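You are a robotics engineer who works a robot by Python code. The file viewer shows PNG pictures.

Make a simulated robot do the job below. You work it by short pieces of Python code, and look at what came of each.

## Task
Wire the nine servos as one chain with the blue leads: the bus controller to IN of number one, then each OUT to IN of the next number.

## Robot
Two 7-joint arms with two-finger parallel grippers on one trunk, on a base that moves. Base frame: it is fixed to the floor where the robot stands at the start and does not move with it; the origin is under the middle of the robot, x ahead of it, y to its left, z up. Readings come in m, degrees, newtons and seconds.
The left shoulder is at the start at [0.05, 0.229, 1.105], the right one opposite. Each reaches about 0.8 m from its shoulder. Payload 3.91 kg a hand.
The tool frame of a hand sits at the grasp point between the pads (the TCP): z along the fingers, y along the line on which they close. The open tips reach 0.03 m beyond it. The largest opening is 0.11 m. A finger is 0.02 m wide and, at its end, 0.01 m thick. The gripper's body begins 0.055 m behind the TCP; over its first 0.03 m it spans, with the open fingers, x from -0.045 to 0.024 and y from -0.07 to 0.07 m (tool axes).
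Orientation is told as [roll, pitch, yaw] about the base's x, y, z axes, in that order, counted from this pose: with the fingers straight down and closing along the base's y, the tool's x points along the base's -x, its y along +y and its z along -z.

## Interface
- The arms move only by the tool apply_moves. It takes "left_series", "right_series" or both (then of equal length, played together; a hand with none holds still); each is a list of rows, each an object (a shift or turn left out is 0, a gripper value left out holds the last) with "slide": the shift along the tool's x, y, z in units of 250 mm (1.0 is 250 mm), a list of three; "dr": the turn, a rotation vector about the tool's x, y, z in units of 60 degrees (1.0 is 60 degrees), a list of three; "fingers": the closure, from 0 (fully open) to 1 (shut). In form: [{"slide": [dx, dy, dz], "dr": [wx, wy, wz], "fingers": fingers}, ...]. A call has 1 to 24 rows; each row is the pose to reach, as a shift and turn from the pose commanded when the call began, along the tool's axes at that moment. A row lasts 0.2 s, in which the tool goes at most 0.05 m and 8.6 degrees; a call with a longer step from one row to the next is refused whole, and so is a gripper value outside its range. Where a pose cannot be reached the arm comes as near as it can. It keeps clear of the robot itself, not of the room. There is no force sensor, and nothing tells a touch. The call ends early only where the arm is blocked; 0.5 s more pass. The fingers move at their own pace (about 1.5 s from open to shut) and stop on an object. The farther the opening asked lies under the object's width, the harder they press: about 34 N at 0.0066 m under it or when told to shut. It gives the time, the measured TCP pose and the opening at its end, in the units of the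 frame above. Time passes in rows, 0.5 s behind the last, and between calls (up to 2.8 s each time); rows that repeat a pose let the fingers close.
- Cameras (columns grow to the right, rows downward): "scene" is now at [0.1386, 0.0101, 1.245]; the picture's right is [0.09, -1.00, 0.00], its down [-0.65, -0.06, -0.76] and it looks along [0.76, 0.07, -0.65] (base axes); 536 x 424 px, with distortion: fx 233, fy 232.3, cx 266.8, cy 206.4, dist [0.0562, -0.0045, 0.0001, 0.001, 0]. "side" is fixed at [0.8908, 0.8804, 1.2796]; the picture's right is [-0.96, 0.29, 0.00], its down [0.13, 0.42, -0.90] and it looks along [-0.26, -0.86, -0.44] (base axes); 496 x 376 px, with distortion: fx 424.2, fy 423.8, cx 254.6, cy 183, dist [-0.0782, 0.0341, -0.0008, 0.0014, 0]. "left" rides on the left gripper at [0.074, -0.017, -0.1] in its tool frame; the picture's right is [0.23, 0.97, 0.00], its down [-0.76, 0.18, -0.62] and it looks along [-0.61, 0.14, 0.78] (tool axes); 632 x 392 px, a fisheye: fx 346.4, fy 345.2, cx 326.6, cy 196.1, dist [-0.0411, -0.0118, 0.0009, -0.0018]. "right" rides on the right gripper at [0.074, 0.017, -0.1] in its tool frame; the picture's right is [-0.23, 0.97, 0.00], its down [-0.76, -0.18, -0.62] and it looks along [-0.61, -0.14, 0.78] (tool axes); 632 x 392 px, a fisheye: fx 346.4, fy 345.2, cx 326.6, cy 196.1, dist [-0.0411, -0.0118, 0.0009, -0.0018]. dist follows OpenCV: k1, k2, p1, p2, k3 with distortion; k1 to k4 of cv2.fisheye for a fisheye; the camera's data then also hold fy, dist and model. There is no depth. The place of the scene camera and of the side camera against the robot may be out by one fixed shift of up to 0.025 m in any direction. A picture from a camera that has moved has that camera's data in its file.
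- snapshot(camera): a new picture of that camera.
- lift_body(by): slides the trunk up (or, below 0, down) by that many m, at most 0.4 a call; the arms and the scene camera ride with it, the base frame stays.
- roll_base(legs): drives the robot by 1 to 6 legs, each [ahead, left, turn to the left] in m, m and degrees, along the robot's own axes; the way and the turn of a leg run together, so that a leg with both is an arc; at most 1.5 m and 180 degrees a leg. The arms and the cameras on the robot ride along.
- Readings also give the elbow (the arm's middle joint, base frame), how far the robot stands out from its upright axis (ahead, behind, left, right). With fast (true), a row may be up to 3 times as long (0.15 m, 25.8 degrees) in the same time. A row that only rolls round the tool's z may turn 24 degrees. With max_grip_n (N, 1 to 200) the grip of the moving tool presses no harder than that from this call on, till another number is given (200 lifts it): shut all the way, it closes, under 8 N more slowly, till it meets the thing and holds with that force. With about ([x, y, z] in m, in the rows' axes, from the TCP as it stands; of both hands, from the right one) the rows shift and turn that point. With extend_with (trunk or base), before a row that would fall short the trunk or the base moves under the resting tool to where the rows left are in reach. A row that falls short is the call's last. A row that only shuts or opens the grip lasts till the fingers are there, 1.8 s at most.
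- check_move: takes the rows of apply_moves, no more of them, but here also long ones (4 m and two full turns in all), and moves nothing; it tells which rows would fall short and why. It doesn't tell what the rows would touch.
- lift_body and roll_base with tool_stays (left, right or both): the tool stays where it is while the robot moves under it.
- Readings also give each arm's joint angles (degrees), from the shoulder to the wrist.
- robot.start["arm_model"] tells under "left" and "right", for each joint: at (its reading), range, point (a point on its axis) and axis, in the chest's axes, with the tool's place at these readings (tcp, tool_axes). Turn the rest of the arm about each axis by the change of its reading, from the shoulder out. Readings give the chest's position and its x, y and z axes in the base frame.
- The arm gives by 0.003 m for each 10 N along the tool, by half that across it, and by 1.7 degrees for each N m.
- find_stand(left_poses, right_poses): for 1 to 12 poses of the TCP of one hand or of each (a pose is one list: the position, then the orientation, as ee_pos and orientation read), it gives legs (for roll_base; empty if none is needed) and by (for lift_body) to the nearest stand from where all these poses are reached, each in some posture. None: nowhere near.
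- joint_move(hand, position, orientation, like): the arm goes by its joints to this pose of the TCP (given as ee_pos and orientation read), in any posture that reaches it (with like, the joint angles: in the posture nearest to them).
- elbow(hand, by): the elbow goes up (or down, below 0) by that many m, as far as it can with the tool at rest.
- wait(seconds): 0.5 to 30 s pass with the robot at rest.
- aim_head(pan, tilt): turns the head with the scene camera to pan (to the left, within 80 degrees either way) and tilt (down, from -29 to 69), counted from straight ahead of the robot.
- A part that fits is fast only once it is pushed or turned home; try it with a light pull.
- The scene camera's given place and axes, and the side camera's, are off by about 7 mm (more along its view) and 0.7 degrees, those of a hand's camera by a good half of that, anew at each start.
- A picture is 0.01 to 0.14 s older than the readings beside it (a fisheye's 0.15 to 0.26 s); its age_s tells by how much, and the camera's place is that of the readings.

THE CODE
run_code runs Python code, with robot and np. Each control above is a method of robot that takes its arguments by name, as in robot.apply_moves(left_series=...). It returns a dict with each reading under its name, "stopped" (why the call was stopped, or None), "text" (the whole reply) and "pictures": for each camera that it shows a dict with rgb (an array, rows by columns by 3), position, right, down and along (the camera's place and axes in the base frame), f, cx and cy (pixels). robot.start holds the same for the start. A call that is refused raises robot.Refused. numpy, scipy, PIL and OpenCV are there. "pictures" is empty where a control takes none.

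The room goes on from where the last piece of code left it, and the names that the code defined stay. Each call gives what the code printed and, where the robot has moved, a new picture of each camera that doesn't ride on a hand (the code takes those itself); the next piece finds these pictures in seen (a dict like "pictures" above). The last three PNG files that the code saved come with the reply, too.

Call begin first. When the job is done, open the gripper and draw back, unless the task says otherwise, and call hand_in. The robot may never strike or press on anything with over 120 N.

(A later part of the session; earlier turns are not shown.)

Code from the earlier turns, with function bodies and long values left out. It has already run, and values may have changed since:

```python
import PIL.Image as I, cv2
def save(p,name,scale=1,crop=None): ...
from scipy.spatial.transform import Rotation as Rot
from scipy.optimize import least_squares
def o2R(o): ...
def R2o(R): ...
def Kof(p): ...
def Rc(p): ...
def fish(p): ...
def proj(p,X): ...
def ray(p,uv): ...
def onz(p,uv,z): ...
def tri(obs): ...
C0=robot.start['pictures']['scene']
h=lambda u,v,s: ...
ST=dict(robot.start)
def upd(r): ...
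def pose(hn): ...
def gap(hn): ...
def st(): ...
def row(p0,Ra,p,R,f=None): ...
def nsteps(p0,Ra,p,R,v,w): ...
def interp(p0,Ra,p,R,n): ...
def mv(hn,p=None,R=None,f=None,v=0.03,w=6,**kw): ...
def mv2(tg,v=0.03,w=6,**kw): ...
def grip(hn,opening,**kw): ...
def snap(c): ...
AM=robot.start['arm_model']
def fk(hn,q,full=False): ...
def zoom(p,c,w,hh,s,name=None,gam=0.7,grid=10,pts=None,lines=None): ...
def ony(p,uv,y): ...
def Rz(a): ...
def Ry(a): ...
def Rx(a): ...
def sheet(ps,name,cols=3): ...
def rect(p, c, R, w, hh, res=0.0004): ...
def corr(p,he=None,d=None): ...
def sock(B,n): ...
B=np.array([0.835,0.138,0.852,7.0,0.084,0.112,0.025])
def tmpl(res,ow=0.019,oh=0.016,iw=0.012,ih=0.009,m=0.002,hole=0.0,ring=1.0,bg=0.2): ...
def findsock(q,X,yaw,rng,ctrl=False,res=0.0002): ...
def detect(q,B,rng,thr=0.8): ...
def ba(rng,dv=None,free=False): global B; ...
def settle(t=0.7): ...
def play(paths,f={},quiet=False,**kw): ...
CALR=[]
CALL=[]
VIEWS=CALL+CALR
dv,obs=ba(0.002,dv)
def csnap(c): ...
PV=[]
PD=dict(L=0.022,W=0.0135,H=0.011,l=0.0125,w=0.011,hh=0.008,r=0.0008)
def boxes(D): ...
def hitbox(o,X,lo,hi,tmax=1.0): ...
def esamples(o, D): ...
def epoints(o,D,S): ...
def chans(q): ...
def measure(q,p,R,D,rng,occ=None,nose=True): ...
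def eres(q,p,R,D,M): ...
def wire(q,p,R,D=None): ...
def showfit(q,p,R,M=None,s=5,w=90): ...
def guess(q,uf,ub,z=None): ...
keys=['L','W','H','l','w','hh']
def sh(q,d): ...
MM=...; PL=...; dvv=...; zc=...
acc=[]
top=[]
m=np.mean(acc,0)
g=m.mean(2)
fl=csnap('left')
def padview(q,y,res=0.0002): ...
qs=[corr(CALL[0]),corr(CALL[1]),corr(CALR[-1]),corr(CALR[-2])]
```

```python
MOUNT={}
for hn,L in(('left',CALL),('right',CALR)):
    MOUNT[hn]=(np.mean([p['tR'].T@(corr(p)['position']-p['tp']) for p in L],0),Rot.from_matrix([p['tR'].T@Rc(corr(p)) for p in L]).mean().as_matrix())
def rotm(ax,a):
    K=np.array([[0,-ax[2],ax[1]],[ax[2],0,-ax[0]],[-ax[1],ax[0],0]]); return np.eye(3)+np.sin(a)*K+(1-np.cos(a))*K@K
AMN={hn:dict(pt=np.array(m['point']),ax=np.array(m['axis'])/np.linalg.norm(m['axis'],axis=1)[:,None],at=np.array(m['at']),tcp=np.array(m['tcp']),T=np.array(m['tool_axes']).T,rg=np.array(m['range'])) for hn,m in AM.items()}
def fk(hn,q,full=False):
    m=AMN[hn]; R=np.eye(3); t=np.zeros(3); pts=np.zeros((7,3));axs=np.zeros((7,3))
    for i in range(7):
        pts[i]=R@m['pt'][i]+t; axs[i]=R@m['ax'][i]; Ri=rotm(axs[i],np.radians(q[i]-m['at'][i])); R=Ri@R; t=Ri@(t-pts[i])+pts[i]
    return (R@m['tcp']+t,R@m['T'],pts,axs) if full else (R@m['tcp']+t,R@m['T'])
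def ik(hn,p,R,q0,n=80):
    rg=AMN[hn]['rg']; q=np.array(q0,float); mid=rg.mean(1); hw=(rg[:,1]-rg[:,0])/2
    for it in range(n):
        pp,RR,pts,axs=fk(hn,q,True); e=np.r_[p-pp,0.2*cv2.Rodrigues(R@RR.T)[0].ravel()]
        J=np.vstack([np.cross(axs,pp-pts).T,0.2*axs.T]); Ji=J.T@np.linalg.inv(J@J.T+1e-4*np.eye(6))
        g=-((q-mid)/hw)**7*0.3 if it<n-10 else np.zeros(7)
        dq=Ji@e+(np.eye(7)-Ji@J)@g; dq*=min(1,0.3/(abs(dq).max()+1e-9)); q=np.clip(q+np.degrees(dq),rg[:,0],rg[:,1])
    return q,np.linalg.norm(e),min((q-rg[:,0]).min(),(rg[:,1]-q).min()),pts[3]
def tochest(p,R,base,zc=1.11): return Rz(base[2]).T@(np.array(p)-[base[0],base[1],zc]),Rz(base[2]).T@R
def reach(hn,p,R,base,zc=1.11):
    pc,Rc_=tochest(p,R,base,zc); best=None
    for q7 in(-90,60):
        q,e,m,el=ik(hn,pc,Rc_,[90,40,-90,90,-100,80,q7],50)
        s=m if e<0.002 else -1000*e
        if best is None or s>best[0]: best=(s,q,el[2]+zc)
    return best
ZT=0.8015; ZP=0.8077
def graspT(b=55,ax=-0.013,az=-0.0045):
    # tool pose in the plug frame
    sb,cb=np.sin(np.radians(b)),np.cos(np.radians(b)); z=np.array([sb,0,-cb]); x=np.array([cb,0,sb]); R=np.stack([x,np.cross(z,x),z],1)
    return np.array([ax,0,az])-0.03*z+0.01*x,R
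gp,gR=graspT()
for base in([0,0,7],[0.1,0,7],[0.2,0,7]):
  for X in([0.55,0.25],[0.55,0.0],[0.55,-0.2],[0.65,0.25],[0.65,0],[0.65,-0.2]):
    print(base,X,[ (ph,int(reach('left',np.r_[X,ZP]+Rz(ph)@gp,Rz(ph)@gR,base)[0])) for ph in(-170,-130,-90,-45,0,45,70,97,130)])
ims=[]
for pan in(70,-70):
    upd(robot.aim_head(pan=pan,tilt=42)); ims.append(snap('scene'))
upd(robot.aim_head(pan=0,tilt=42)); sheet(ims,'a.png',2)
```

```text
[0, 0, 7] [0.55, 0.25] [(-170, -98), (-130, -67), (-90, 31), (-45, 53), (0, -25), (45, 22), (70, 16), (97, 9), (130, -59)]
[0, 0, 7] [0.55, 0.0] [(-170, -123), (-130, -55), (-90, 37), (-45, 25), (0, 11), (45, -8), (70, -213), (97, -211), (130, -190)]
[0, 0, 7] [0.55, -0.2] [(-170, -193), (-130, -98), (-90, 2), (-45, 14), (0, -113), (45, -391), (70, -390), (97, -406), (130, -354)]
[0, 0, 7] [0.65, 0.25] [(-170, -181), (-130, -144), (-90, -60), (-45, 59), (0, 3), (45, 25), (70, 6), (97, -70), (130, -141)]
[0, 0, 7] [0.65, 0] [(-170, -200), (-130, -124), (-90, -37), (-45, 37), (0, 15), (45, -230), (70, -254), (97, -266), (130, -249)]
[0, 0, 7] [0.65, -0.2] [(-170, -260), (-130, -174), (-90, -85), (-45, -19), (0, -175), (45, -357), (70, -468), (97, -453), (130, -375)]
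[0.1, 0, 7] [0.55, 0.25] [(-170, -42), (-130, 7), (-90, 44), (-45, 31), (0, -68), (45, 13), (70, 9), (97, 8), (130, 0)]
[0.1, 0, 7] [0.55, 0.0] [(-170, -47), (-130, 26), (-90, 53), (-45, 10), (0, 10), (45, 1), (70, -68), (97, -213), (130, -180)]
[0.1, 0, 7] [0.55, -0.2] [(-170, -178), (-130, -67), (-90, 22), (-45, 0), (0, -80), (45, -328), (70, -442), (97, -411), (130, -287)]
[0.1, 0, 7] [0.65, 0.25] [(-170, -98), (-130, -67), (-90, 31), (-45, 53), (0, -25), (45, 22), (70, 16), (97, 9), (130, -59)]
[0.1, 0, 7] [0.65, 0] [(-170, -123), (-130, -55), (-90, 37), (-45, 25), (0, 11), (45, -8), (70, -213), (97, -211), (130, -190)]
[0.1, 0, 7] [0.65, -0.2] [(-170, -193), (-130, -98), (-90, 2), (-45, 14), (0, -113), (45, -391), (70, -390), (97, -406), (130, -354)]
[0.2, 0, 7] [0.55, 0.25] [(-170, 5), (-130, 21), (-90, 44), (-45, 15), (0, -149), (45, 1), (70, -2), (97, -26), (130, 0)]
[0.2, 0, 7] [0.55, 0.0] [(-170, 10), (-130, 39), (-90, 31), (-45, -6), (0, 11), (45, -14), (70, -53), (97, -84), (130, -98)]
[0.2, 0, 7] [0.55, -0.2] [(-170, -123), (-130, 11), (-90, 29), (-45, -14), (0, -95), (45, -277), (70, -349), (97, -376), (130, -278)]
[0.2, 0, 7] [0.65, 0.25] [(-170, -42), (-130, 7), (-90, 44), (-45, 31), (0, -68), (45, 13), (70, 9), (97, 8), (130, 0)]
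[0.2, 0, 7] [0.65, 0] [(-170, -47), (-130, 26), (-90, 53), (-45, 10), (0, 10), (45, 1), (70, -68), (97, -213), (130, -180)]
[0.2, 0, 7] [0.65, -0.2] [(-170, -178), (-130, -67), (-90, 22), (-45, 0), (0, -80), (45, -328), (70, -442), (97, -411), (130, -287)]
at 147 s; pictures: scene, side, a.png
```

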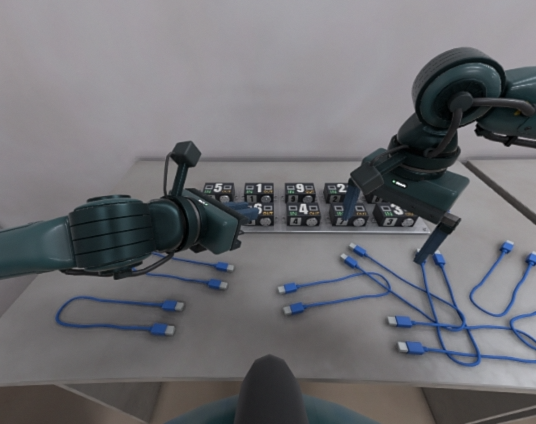

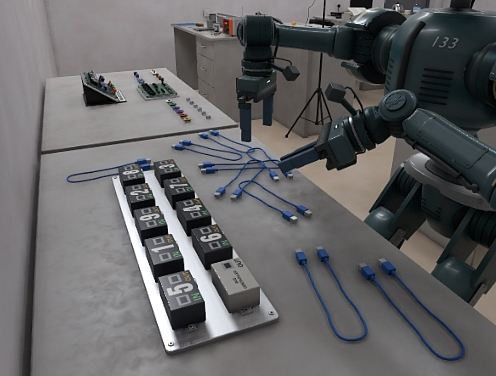

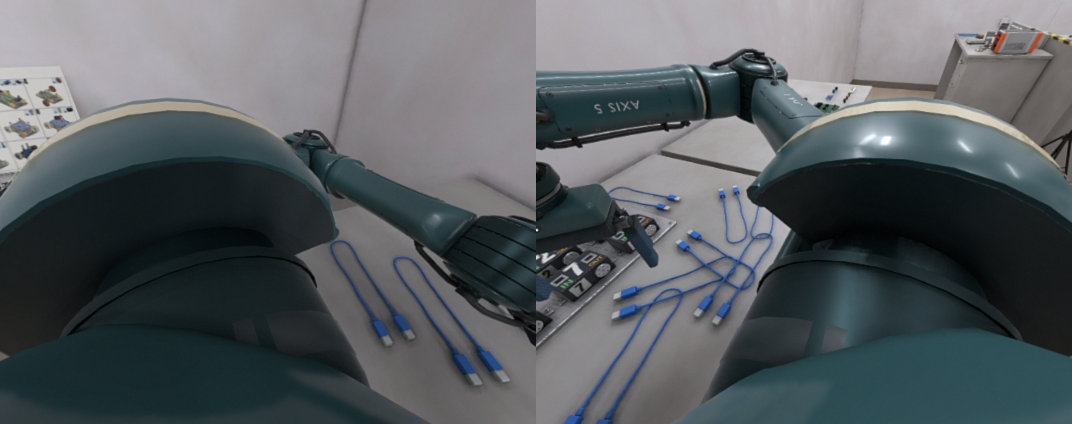

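```python
print(onz(C0,[h(252,1190,3),h(0,1048,3),h(0,1220,3),h(392,1105,3),h(1130,1072,3)],0.0))
BYAW=B[3]; RB=Rz(BYAW)
def bw(bx,by,z=ZP):
    p=B[:3]+RB@np.array([bx,by,0]); p[2]=z; return p
def wb(p): return (RB.T@(np.array(p)-B[:3]))[:2]
def csnap(c):
    p=snap(c); q=corr(p); mp,mR=MOUNT[c]
    R1=Rc(q)@mR.T; p1=q['position']-R1@mp
    R=Rot.from_matrix([R1,p['tR']]).mean().as_matrix(); t=(p1+p['tp'])/2
    C=R@mR; q.update(position=t+R@mp,right=C[:,0],down=C[:,1],along=C[:,2],tp=t,tR=R)
    ST[c+'_ee_pos']=list(np.round(t,5)); ST[c+'_orientation']=list(np.round(R2o(R),3)); return q
def fingocc(q,P,Pn):
    o=q['tR'].T@(q['position']-q['tp']); g=q['gap']/2; m=np.zeros(len(P),bool)
    for X in(P,Pn):
        Y=(X-q['tp'])@q['tR']
        for lo,hi in [([-0.0105,g-0.0003,-0.06],[0.0105,g+0.011,0.0305]),([-0.0105,-g-0.011,-0.06],[0.0105,-g+0.0003,0.0305]),([-0.0105,g,-0.06],[0.0105,g+0.016,0.003]),([-0.0105,-g-0.016,-0.06],[0.0105,-g,0.003]),([-0.045,-0.07,-0.09],[0.026,0.07,-0.053])]:
            m|=hitbox(o,Y,np.array(lo),np.array(hi),tmax=1.0 if X is P else 1.3)
    return m
def plugtmpl(yaw,res):
    n=int(0.036/res); u=np.arange(-n,n+1)*res; U,V=np.meshgrid(u,u); X,Y=-V,-U
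    c,s=np.cos(np.radians(yaw)),np.sin(np.radians(yaw)); a=c*X+s*Y-0.0116; b=-s*X+c*Y
    body=(a<0)&(a>-0.023)&(abs(b)<0.007); tail=(a<=-0.023)&(a>-0.04)&(abs(b)<0.002)
    ring=(a<0.014)&(a>-0.034)&(abs(b)<0.013)&~body&~((a<=-0.023)&(abs(b)<0.004)); nose=(a>0.002)&(a<0.014)&(abs(b)<0.006)
    return (body/body.sum()+0.3*tail/tail.sum()-0.7*ring/ring.sum()-0.4*nose/nose.sum()).astype(np.float32)
def findplugs(q,c,w=0.12,thr=0.55,res=0.001):
    im=rect(q,[c[0],c[1],ZP+0.001],np.eye(3),w,w,res).astype(np.float32)
    bl=np.clip(((im[...,2]-im[...,0])/(im[...,2]+im[...,0]+20)-0.1)/0.2,0,1)*np.clip((im[...,2]-im[...,1])/(im[...,2]+1)/0.3,0,1)
    yaws=np.arange(-180,180,6); S=np.array([cv2.filter2D(bl,-1,plugtmpl(y,res),borderType=cv2.BORDER_CONSTANT) for y in yaws])
    m=S.max(0); out=[]; n=m.shape[0]
    while m.max()>thr and len(out)<20:
        iy,ix=np.unravel_index(m.argmax(),m.shape); y=yaws[S[:,iy,ix].argmax()]
        p=np.array([c[0]-(iy-(n-1)/2)*res,c[1]-(ix-(n-1)/2)*res,ZP])+Rz(y)[:,0]*0.0116
        out.append((p,float(y),float(m.max()))); cv2.circle(m,(int(ix),int(iy)),int(0.016/res),0,-1)
    return out
def fitflat(q,p,yaw,rngs=(6,3,2)):
    x=np.r_[p[:2],yaw]
    for rng in rngs:
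        M=measure(q,np.r_[x[:2],ZP],Rz(x[2]),PD,rng,fingocc)
        if len(M)<12: return np.r_[x[:2],ZP],x[2],9,M
        s=least_squares(lambda x:eres(q,np.r_[x[:2],ZP],Rz(x[2]),PD,M)/0.4,x,loss='soft_l1',x_scale=[1e-3,1e-3,3],max_nfev=15); x=s.x
    return np.r_[x[:2],ZP],x[2],float(np.mean(abs(s.fun))*0.4),M
mv('left',[0.55,0.45,1.05],o2R([0,-35,110]),f=0); ql=csnap('left'); save(ql,'a.png',2)
print(findplugs(PV[2],[0.6,0.3]))
```

```text
[[ 0.325   0.7791  0.    ]
 [ 0.4653  1.274   0.    ]
 [ 0.2798  1.0802  0.    ]
 [ 0.4279  0.6455  0.    ]
 [ 0.5695 -0.454   0.    ]]
[(array([0.6223, 0.293 , 0.8077]), -96.0, 1.2419472932815552), (array([0.5803, 0.297 , 0.8077]), -96.0, 1.2348531484603882), (array([0.6201, 0.3318, 0.8077]), 102.0, 0.7784143686294556), (array([0.5781, 0.3358, 0.8077]), 102.0, 0.7538703083992004), (array([0.6265, 0.3601, 0.8077]), 90.0, 0.6133255958557129), (array([0.5845, 0.3591, 0.8077]), 90.0, 0.6039340496063232)]
at 152 s; pictures: scene, side, a.png
```

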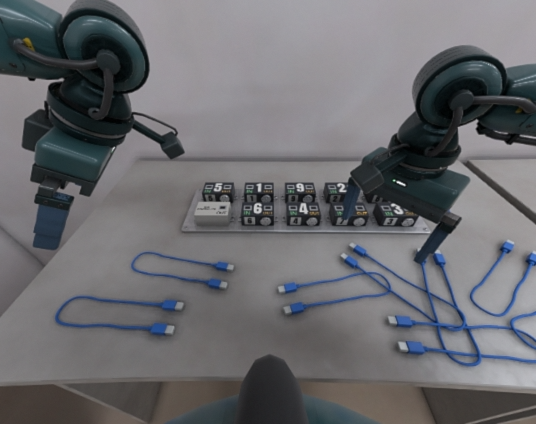

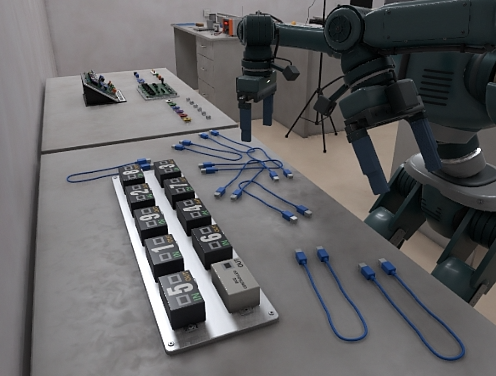

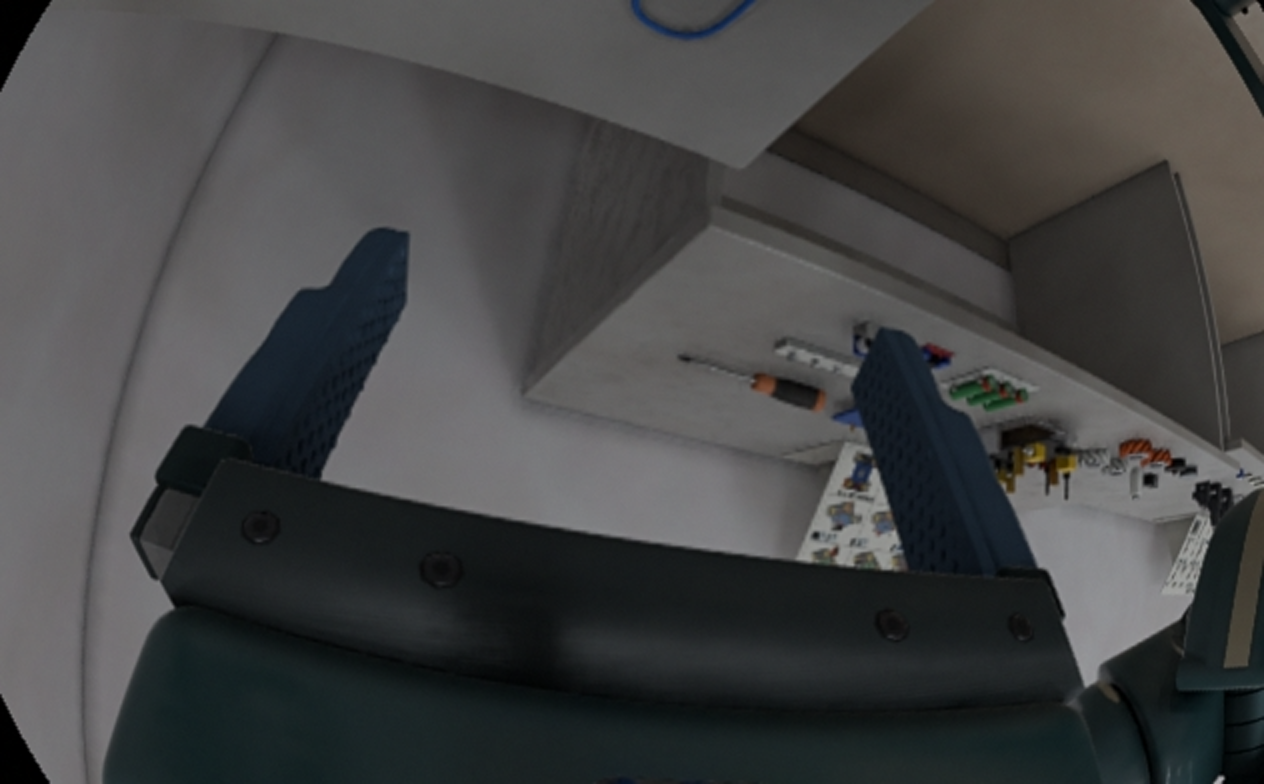

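```python
def fo(o): return 1-o/0.11
def vgraspT(flip=False,b=0):
    R=o2R([0,0,180]) if not flip else o2R([0,0,0])
    return np.array([-0.0125,0,-0.0045+0.03]),R
def target(p,yaw,T): return p+Rz(yaw)@T[0],Rz(yaw)@T[1]
def look(hn,p,yaw=None,w=0.07,name='a.png'):
    q=csnap(hn); c=[f for f in findplugs(q,p-(Rz(yaw)[:,0]*0.0116 if yaw is not None else 0),w+0.04,0.8)]
    c.sort(key=lambda f:np.linalg.norm(f[0]-p))
    if c and np.linalg.norm(c[0][0]-p)<0.025: p0,y0=c[0][:2]
    else: print('no blob near; using guess',c); p0,y0=p,yaw
    p1,y1,e,M=fitflat(q,p0,y0); print('plug',p1,round(y1,1),'err',round(e,2),len(M),'moved',np.round((p1-p)*1000,1))
    if name: I.fromarray(np.hstack([q['rgb'],cv2.resize(showfit(q,p1,Rz(y1),M,s=4,w=98),(392,392))])).save(name)
    return p1,y1,e
G1=(np.r_[PL[0,:2],ZP],PL[0,2]); G2=(np.r_[PL[1,:2],ZP],PL[1,2])
mv('right',[0.62,-0.12,1.02],o2R([0,0,-60]))
tp,tR=target(*G2,vgraspT()); mv('left',tp+[0,0,0.06],tR,f=fo(0.028)); mv('left',tp+[0,0,0.022],tR)
p1,y1,e=look('left',*G2); st()
```

```text
SHORT right 0.0031 0.5
plug [0.5805 0.2957 0.8077] -94.7 err 0.19 101 moved [-0.4 -1.4  0. ]
left [np.float64(0.58183), np.float64(0.30999), np.float64(0.85502)] [np.float64(0.214), np.float64(0.184), np.float64(85.199)] gap 0.0286 q [98.8, 33.0, -114.1, 114.1, -90.9, 69.2, -23.1] elb [0.4708, 0.5715, 1.1498]
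right [0.6179, -0.1195, 1.0179] [0.2, 0.4, -59.7] gap 0.1099 q [98.3, 74.4, -81.3, 119.9, -79.4, 102.9, -65.5] elb [0.4319, -0.3477, 1.1362]
t 158.4 base [0.2107, 0.1496, 7.7] chest [0.2136, 0.1488, 1.1189] out [0.448, 0.295, 0.45, 0.586] [-0.338, 0.165]
at 158 s; pictures: scene, side, a.png
```

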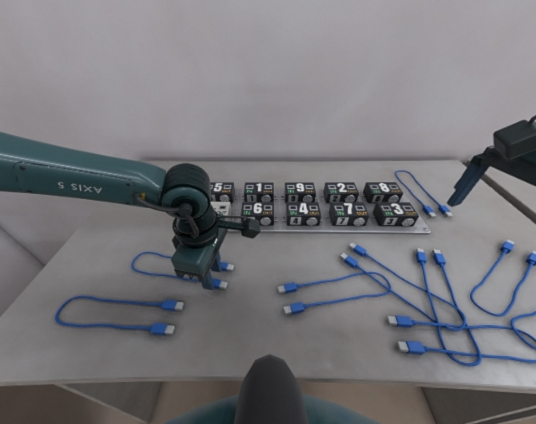

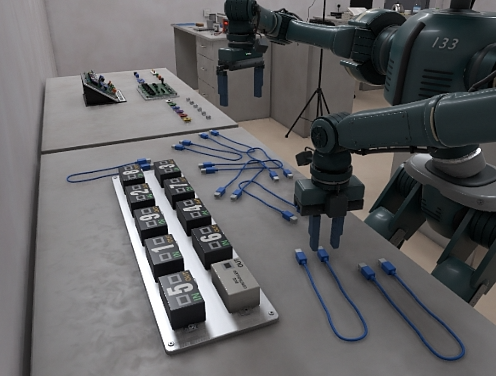

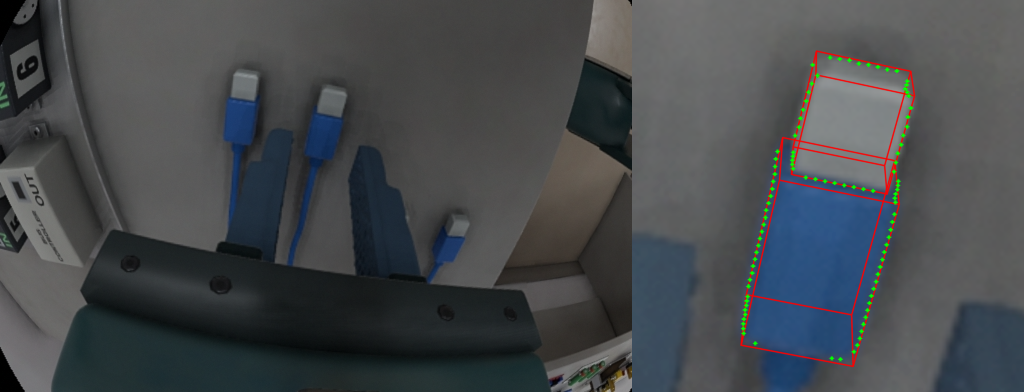

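```python
def st():
    for hn in('left','right'): print(hn,np.array(ST[hn+'_ee_pos']),np.round(ST[hn+'_orientation'],1),'gap',gap(hn),'q',ST[hn+'_joint angles'],'elbz',ST[hn+'_elbow'][2])
    print('t',ST['time'],'base',ST['robot x, y, heading'],'chest z',ST['chest position'][2])
tp,tR=target(p1,y1,vgraspT()); mv('left',tp,tR,v=0.008); grip('left',0.0); settle(); print(gap('left'))
q1=csnap('left')
def carry(hn,T,ways,v=0.02,w=7):
    # ways: list of (plug pos, plug yaw), yaw unwrapped; first = now
    path=[]
    for (pa,ya),(pb,yb) in zip(ways[:-1],ways[1:]):
        pa=np.array(pa);pb=np.array(pb); n=max(1,int(np.ceil(max(np.linalg.norm(pb-pa)/v,abs(yb-ya)/w))))
        path+=[target(pa+(pb-pa)*(i+1)/n,ya+(yb-ya)*(i+1)/n,T) for i in range(n)]
    return play({hn:path})
up=np.array([0,0,0.02])
carry('left',vgraspT(),[(p1,y1),(p1+up,y1),([0.575,0.24,ZP+0.02],-70),([0.60,0.20,ZP+0.02],0)])
s1=snap('side')
carry('left',vgraspT(),[([0.60,0.20,ZP+0.02],0),([0.625,0.22,ZP+0.02],77)])
q2=csnap('left'); sheet([q1,q2],'a.png',2); sheet([cv2.resize(s['rgb'][150:376,200:496],None,fx=2,fy=2) for s in(s1,snap('side'))],'b.png',2); st()
```

```text
0.014
left [0.6215 0.2069 0.8529] [   0.    -0.4 -103.3] gap 0.014 q [95.9, 13.1, -110.2, 97.1, -86.2, 70.3, 151.2] elbz 1.1439
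right [ 0.6179 -0.1195  1.0179] [  0.2   0.4 -59.7] gap 0.1099 q [98.6, 74.3, -81.1, 119.8, -79.1, 103.2, -65.5] elbz 1.1352
t 169.1 base [0.2107, 0.1496, 7.7] chest z 1.1161
at 169 s; pictures: scene, side, a.png, b.png
```

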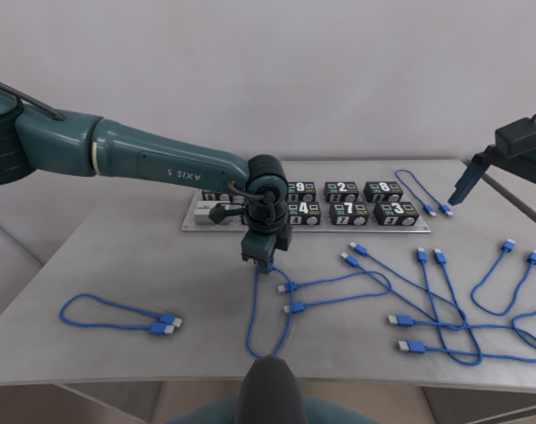

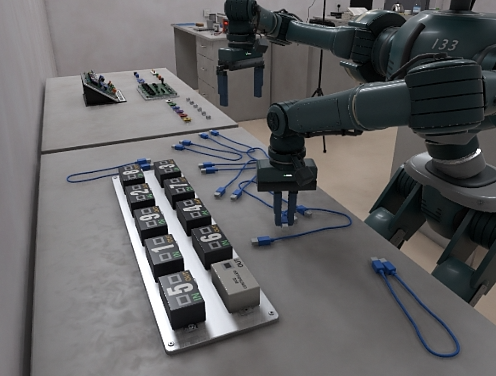

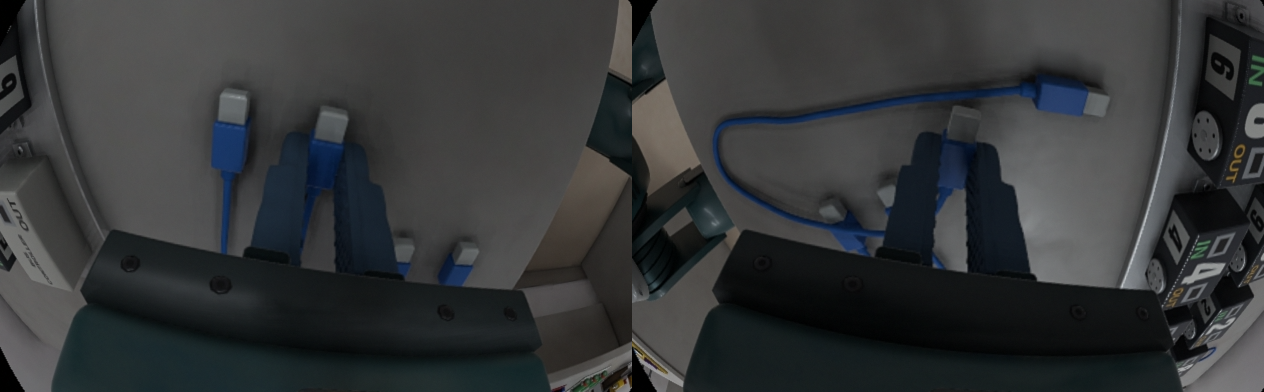

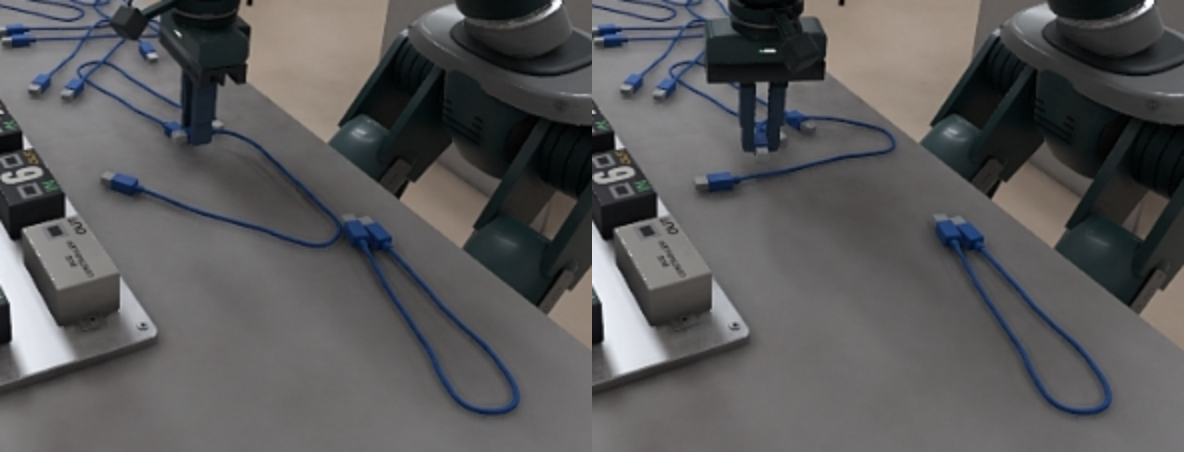

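```python
ims=[]
pp=np.array([0.625,0.22,ZP+0.02]); yy=77
for p,y in [([0.625,0.22,ZP+0.10],60),([0.625,0.24,ZP+0.18],30),([0.625,0.26,ZP+0.26],0),([0.625,0.26,ZP+0.34],0)]:
    carry('left',vgraspT(),[(pp,yy),(p,y)],v=0.012); pp,yy=p,y; settle(1); ims+=[snap('side')['rgb'],snap('scene')['rgb'][:376,:496]]
sheet(ims,'a.png',4); st()
```

```text
SHORT left 0.003 0.5
left [0.6127 0.2596 1.1745] [  -0.1    0.  -179.9] gap 0.014 q [122.5, 20.8, -87.4, 87.0, -59.7, 104.8, 63.0] elbz 1.2765
right [ 0.6179 -0.1195  1.0179] [  0.3   0.3 -59.7] gap 0.1099 q [98.4, 74.4, -81.2, 119.9, -79.3, 103.0, -65.5] elbz 1.1381
t 183.0 base [0.2107, 0.1496, 7.7] chest z 1.1182
at 183 s; pictures: scene, side, a.png
```

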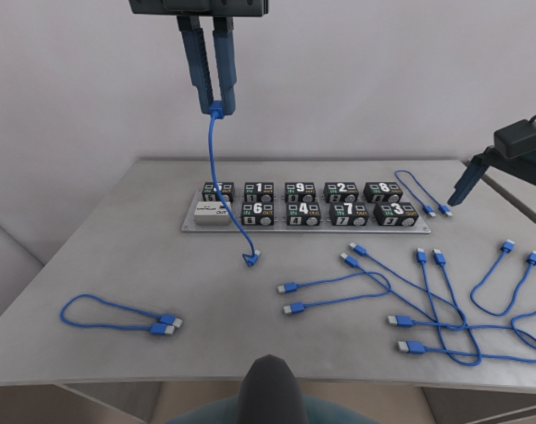

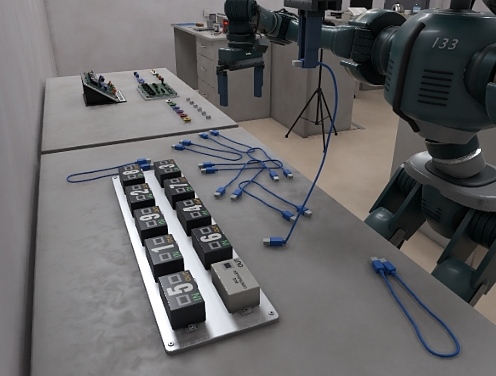

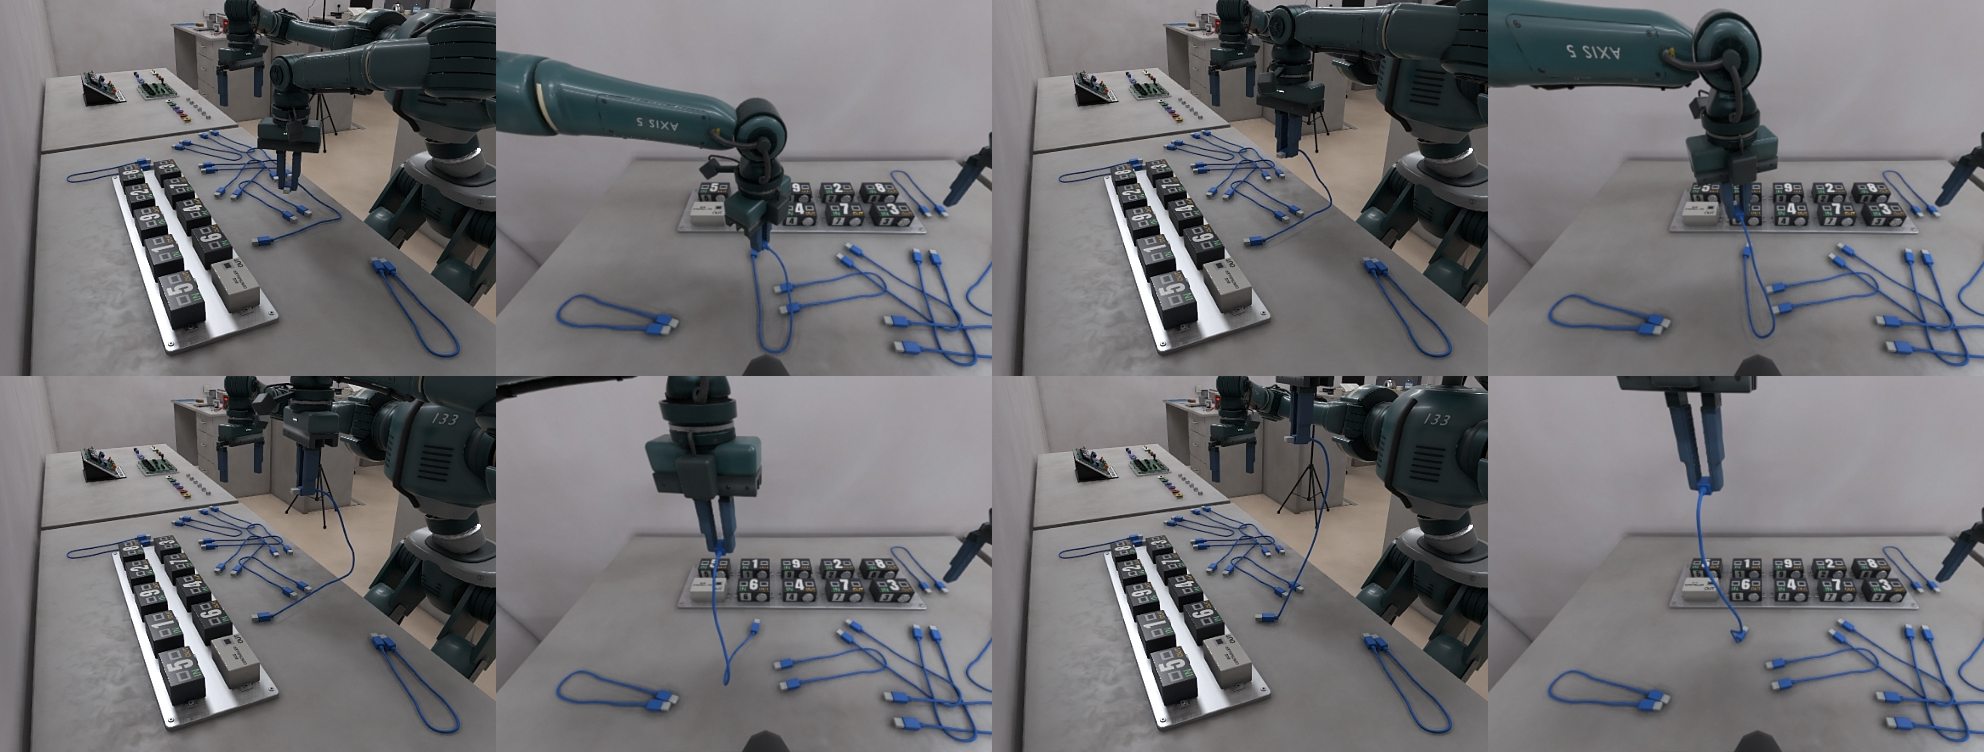

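```python
PS=bw(-0.20,0.30); print(PS)
carry('left',vgraspT(),[(pp,yy),(PS+[0,0,0.15],-40),(PS+[0,0,0.03],-60),(PS+[0,0,0.0005],-60)],v=0.015)
def pivot(hn,p,yaw,b0=0,b1=55,op=0.019):
    grip(hn,op); settle(0.5); path=[]
    for b in np.linspace(b0,b1,12):
        ax=np.interp(b,[0,55],[-0.0225,-0.013]); path.append(target(p+[0,0,0.001],yaw,graspT(b,ax)))
    return play({hn:path})
pivot('left',PS,-60); p1,y1,e=look('left',PS,-60); st()
```

```text
[0.6037 0.4148 0.8077]
plug [0.6051 0.4113 0.8077] -62.4 err 0.33 40 moved [ 1.4 -3.5  0. ]
left [0.5874 0.4413 0.8299] [  0.5  54.8 120.5] gap 0.0193 q [58.5, 77.0, -89.1, 109.4, -45.0, 29.1, -78.8] elbz 1.0738
right [ 0.6179 -0.1195  1.0179] [  0.3   0.3 -59.7] gap 0.1099 q [98.3, 74.5, -81.3, 120.0, -79.5, 102.8, -65.5] elbz 1.1369
t 194.4 base [0.2107, 0.1496, 7.7] chest z 1.1203
at 194 s; pictures: scene, side, a.png
```

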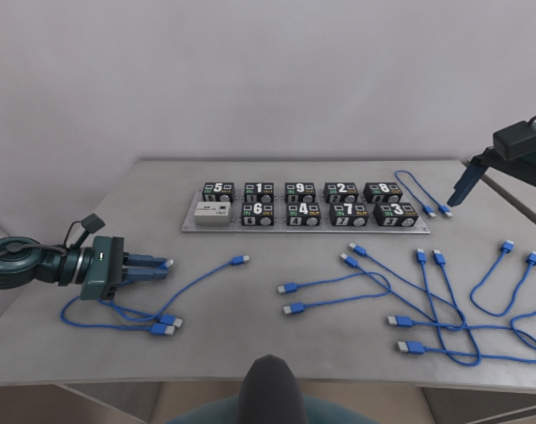

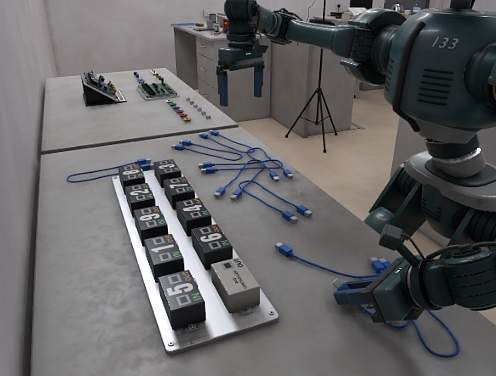

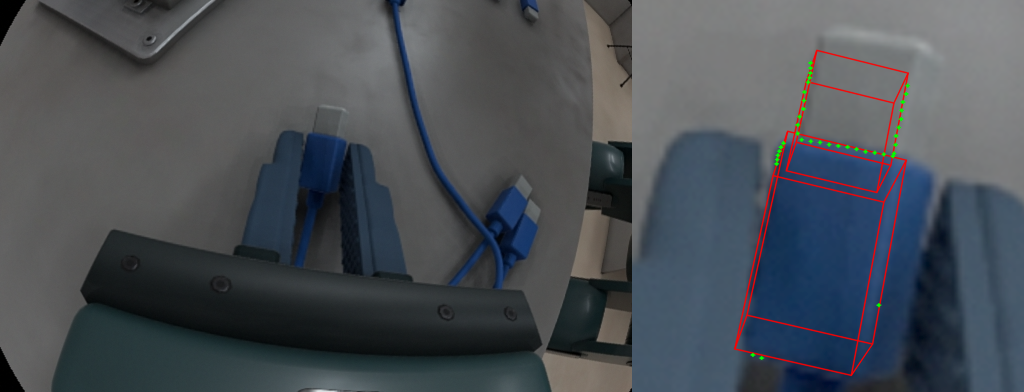

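```python
def fit6(q,p,R,sig=(0.005,0.005,0.005,20,20,20),rngs=(6,4,3,2),occ=fingocc,pr=None):
    # sig in the start plug frame
    p0,R0_=(p,R) if pr is None else pr; sg=np.r_[sig[:3],np.radians(sig[3:])]
    P=lambda x:(p0+R0_@x[:3],R0_@cv2.Rodrigues(x[3:].copy())[0])
    x=np.r_[R0_.T@(p-p0),Rot.from_matrix(R0_.T@R).as_rotvec()]
    for rng in rngs:
        M=measure(q,*P(x),PD,rng,occ)
        if len(M)<8: return (*P(x),9,M)
        s=least_squares(lambda x:np.r_[eres(q,*P(x),PD,M)/0.4,x/sg],x,loss='soft_l1',x_scale=[1e-3]*3+[0.05]*3,max_nfev=15); x=s.x
    return (*P(x),float(np.mean(abs(s.fun[:-6]))*0.4),M)
q=csnap('left'); ims=[zoom(q,(325,155),110,110,5,grid=0)]
for r0 in(25,-25):
    p2,R2,e,M=fit6(q,PS+[0.001,-0.003,0.002],Rz(-60)@Rx(r0),sig=(0.005,0.005,0.001,30,5,10)); print(p2,Rot.from_matrix(R2).as_euler('xyz',degrees=True),e,len(M)); ims.append(showfit(q,p2,R2,M,5,110))
sheet(ims,'a.png')
```

```text
[0.6037 0.4155 0.8192] [ -1.6541 -12.6372 -57.8232] 0.2945581025738894 48
[0.6023 0.4154 0.8212] [-36.8432 -16.5316 -58.9589] 0.43846970448907785 49
at 194 s; pictures: a.png
```

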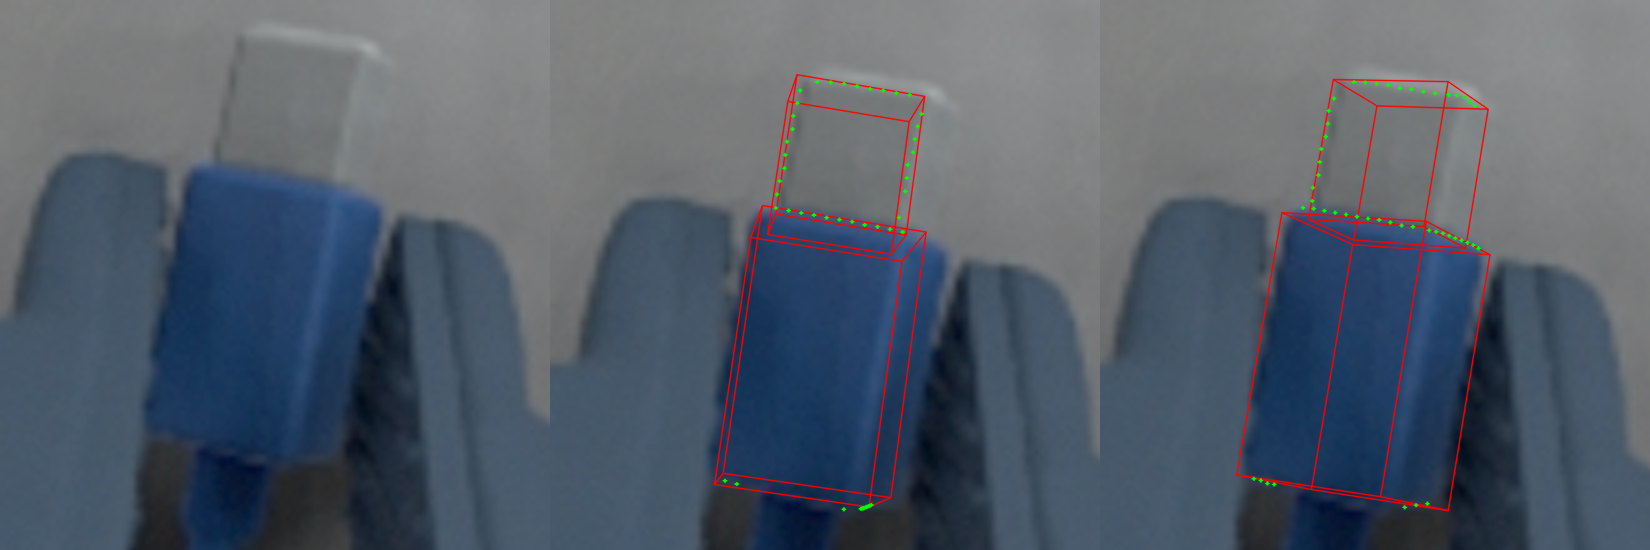

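```python
grip('left',0.0); settle(); print(gap('left'))
p,R=pose('left'); mv('left',p+[0,0,0.05],R,v=0.015)
def inhand0(b=55,ax=-0.013,az=-0.0045):
    gp,gR=graspT(b,ax,az); return -gR.T@gp,gR.T
def fitheld(hn,H,name='a.png',sig=(0.004,0.0003,0.003,0.7,8,0.7),rngs=(6,4,3,2),q=None):
    q=q or csnap(hn); p,R,e,M=fit6(q,q['tp']+q['tR']@H[0],q['tR']@H[1],sig,rngs)
    H2=(q['tR'].T@(p-q['tp']),q['tR'].T@R); d=H2[1][:,0]
    print('held',hn,H2[0]*1000,'a',round(np.degrees(np.arctan2(d[0],d[2])),2),'d_rot',Rot.from_matrix(H[1].T@H2[1]).as_rotvec(degrees=True).round(1),'err',round(e,2),len(M))
    if name: I.fromarray(np.hstack([q['rgb'],cv2.resize(showfit(q,p,R,M,s=4,w=98),(392,392))])).save(name)
    return H2,e
H0=inhand0(); print(H0[0]*1000)
Hl,e=fitheld('left',(H0[0]+H0[1]@[0,0,0.007],H0[1]@Ry(-14)),sig=(0.004,0.0003,0.005,0.7,12,0.7))
```

```text
0.0178
[ 1.1427  0.     38.0679]
held left [ 9.3562 -0.6356 30.0384] a 49.02 d_rot [-0.1 -0.   1.2] err 0.26 47
at 198 s; pictures: scene, side, a.png
```

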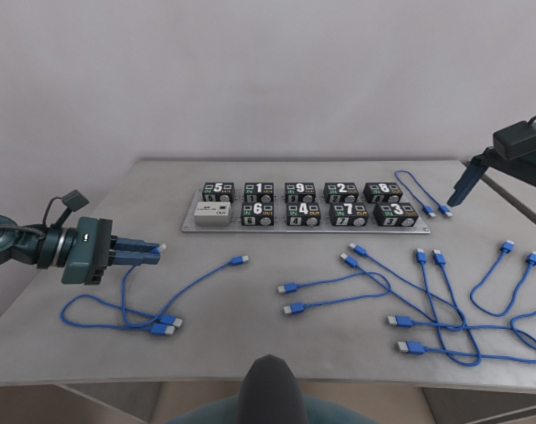

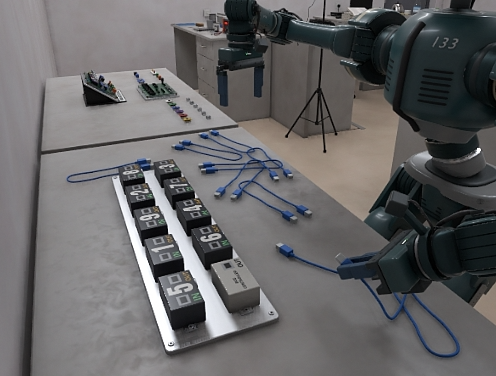

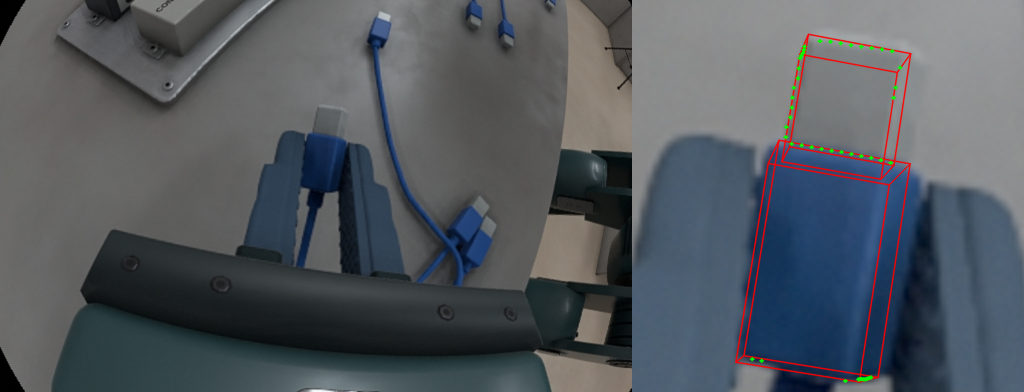

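```python
q=csnap('left'); f=findplugs(q,[0.62,0.28],0.2,0.8); print(f)
G1=fitflat(q,*f[0][:2])[:2]; print(G1)
Tl=(-Hl[1].T@Hl[0],Hl[1].T); pn=q['tp']+q['tR']@Hl[0]
# level the plug, then carry
y0=-60; mv('left',*target(pn+[0,0,0.03],y0,Tl),v=0.015)
dest=G1[0]+Rz(G1[1])@[0,-0.065,0]; print(dest)
carry('left',Tl,[(pn+[0,0,0.03],y0),(np.r_[0.57,0.33,ZP+0.12],-55),(dest+[-0.01,0.01,0.08],G1[1]),(dest+[0,0,0.005],G1[1])],v=0.015)
save(csnap('left'),'a.png',1.5); st()
```

```text
[(array([0.6482, 0.2639, 0.8077]), -66.0, 1.1915459632873535), (array([0.6373, 0.302 , 0.8077]), 96.0, 0.9620017409324646)]
(array([0.6459, 0.2675, 0.8077]), np.float64(-68.5235537721515))
[0.5854 0.2437 0.8077]
left [0.5744 0.2699 0.8287] [ -0.2  41.2 110. ] gap 0.0177 q [71.2, 52.7, -97.8, 121.7, -106.3, 36.2, -8.9] elbz 1.0472
right [ 0.6177 -0.1196  1.0179] [  0.3   0.3 -59.7] gap 0.1099 q [98.8, 74.3, -81.0, 119.7, -78.9, 103.5, -65.4] elbz 1.1348
t 204.5 base [0.2107, 0.1496, 7.7] chest z 1.1139
at 204 s; pictures: scene, side, a.png
```

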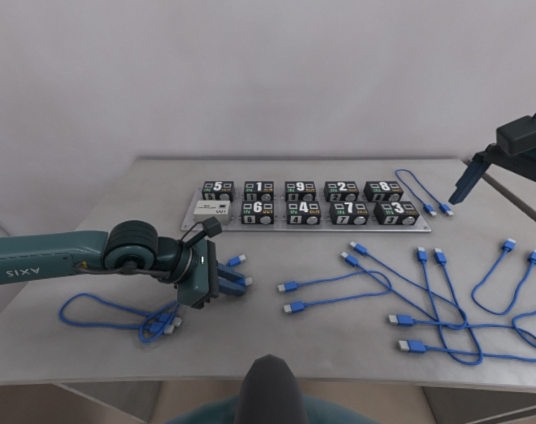

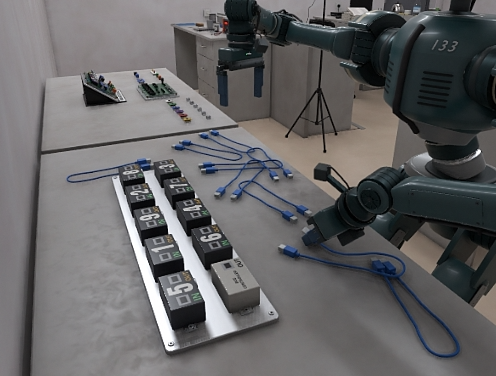

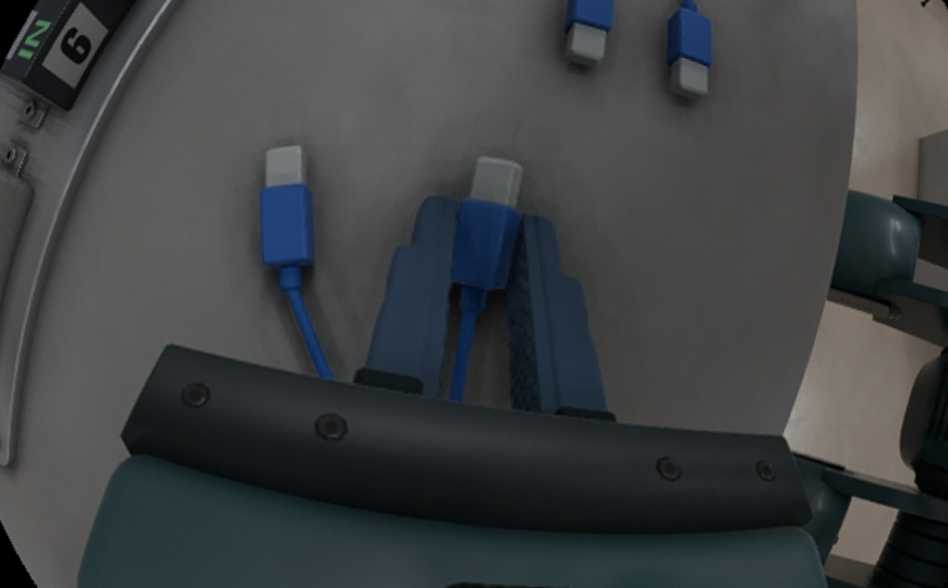

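```python
pn=dest+[0,0,0.005]; ims=[]
carry('left',Tl,[(pn,-68),([0.60,0.25,ZP+0.29],-68)],v=0.015); ims+=[snap('side')['rgb'],snap('scene')['rgb'][:376,:496]]
carry('left',Tl,[([0.60,0.25,ZP+0.29],-68),([0.58,0.17,ZP+0.2],-68),([0.56,0.17,ZP+0.1],-68),([0.58,0.215,ZP+0.03],-60)],v=0.015)
sheet(ims,'a.png',2); st()
```

```text
left [0.5656 0.2371 0.8532] [ -0.1  41.  118.9] gap 0.0177 q [73.5, 47.8, -99.3, 128.1, -126.4, 41.3, 21.6] elbz 1.0559
right [ 0.6179 -0.1195  1.0179] [  0.3   0.3 -59.7] gap 0.1099 q [97.4, 74.5, -80.6, 120.0, -79.7, 102.8, -65.5] elbz 1.1366
t 215.1 base [0.2107, 0.1496, 7.7] chest z 1.1211
at 215 s; pictures: scene, side, a.png
```

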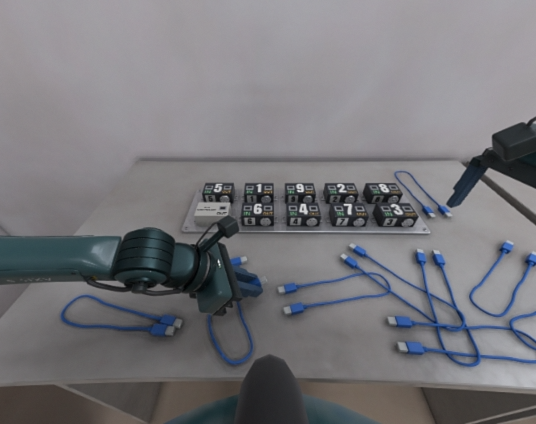

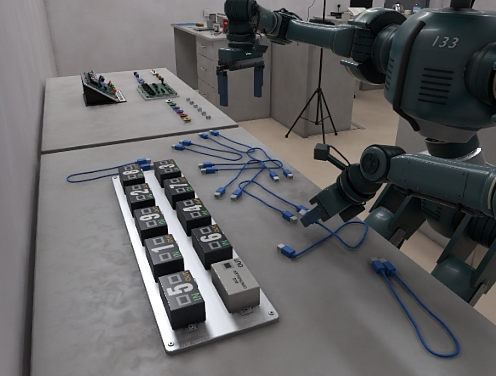

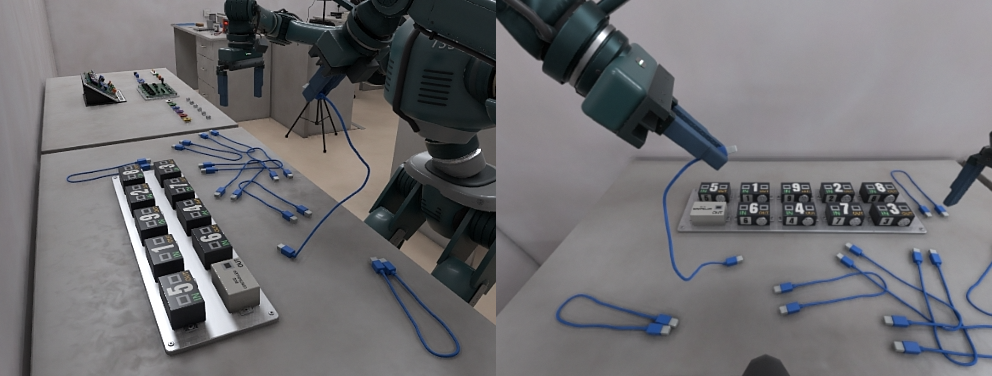

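```python
d2=np.array([0.655,0.185,ZP+0.005])
carry('left',Tl,[([0.58,0.215,ZP+0.03],-60),(d2+[0,0,0.03],-30),(d2,-30)],v=0.012)
qa=csnap('left'); grip('left',0.035); settle(); qb=csnap('left')
p,R=pose('left'); mv('left',p+[0,0,0.06],R,v=0.015); mv('left',[0.60,0.25,0.94],o2R([0,25,130]),f=0); qc=csnap('left')
sheet([qa,qb,qc],'a.png'); st()
I.fromarray(rect(qc,[0.58,0.25,ZP],RB,0.36,0.3,0.0004)).save('b.png')
```

```text
left [0.5984 0.2507 0.9412] [ -0.   24.9 129.8] gap 0.1101 q [84.0, 39.5, -84.5, 123.5, -104.1, 71.6, 27.0] elbz 1.0946
right [ 0.6178 -0.1195  1.0179] [  0.5   0.3 -59.8] gap 0.1099 q [97.7, 74.4, -80.4, 119.9, -79.4, 103.2, -65.5] elbz 1.1343
t 224.1 base [0.2107, 0.1496, 7.7] chest z 1.118
at 224 s; pictures: scene, side, a.png, b.png
```

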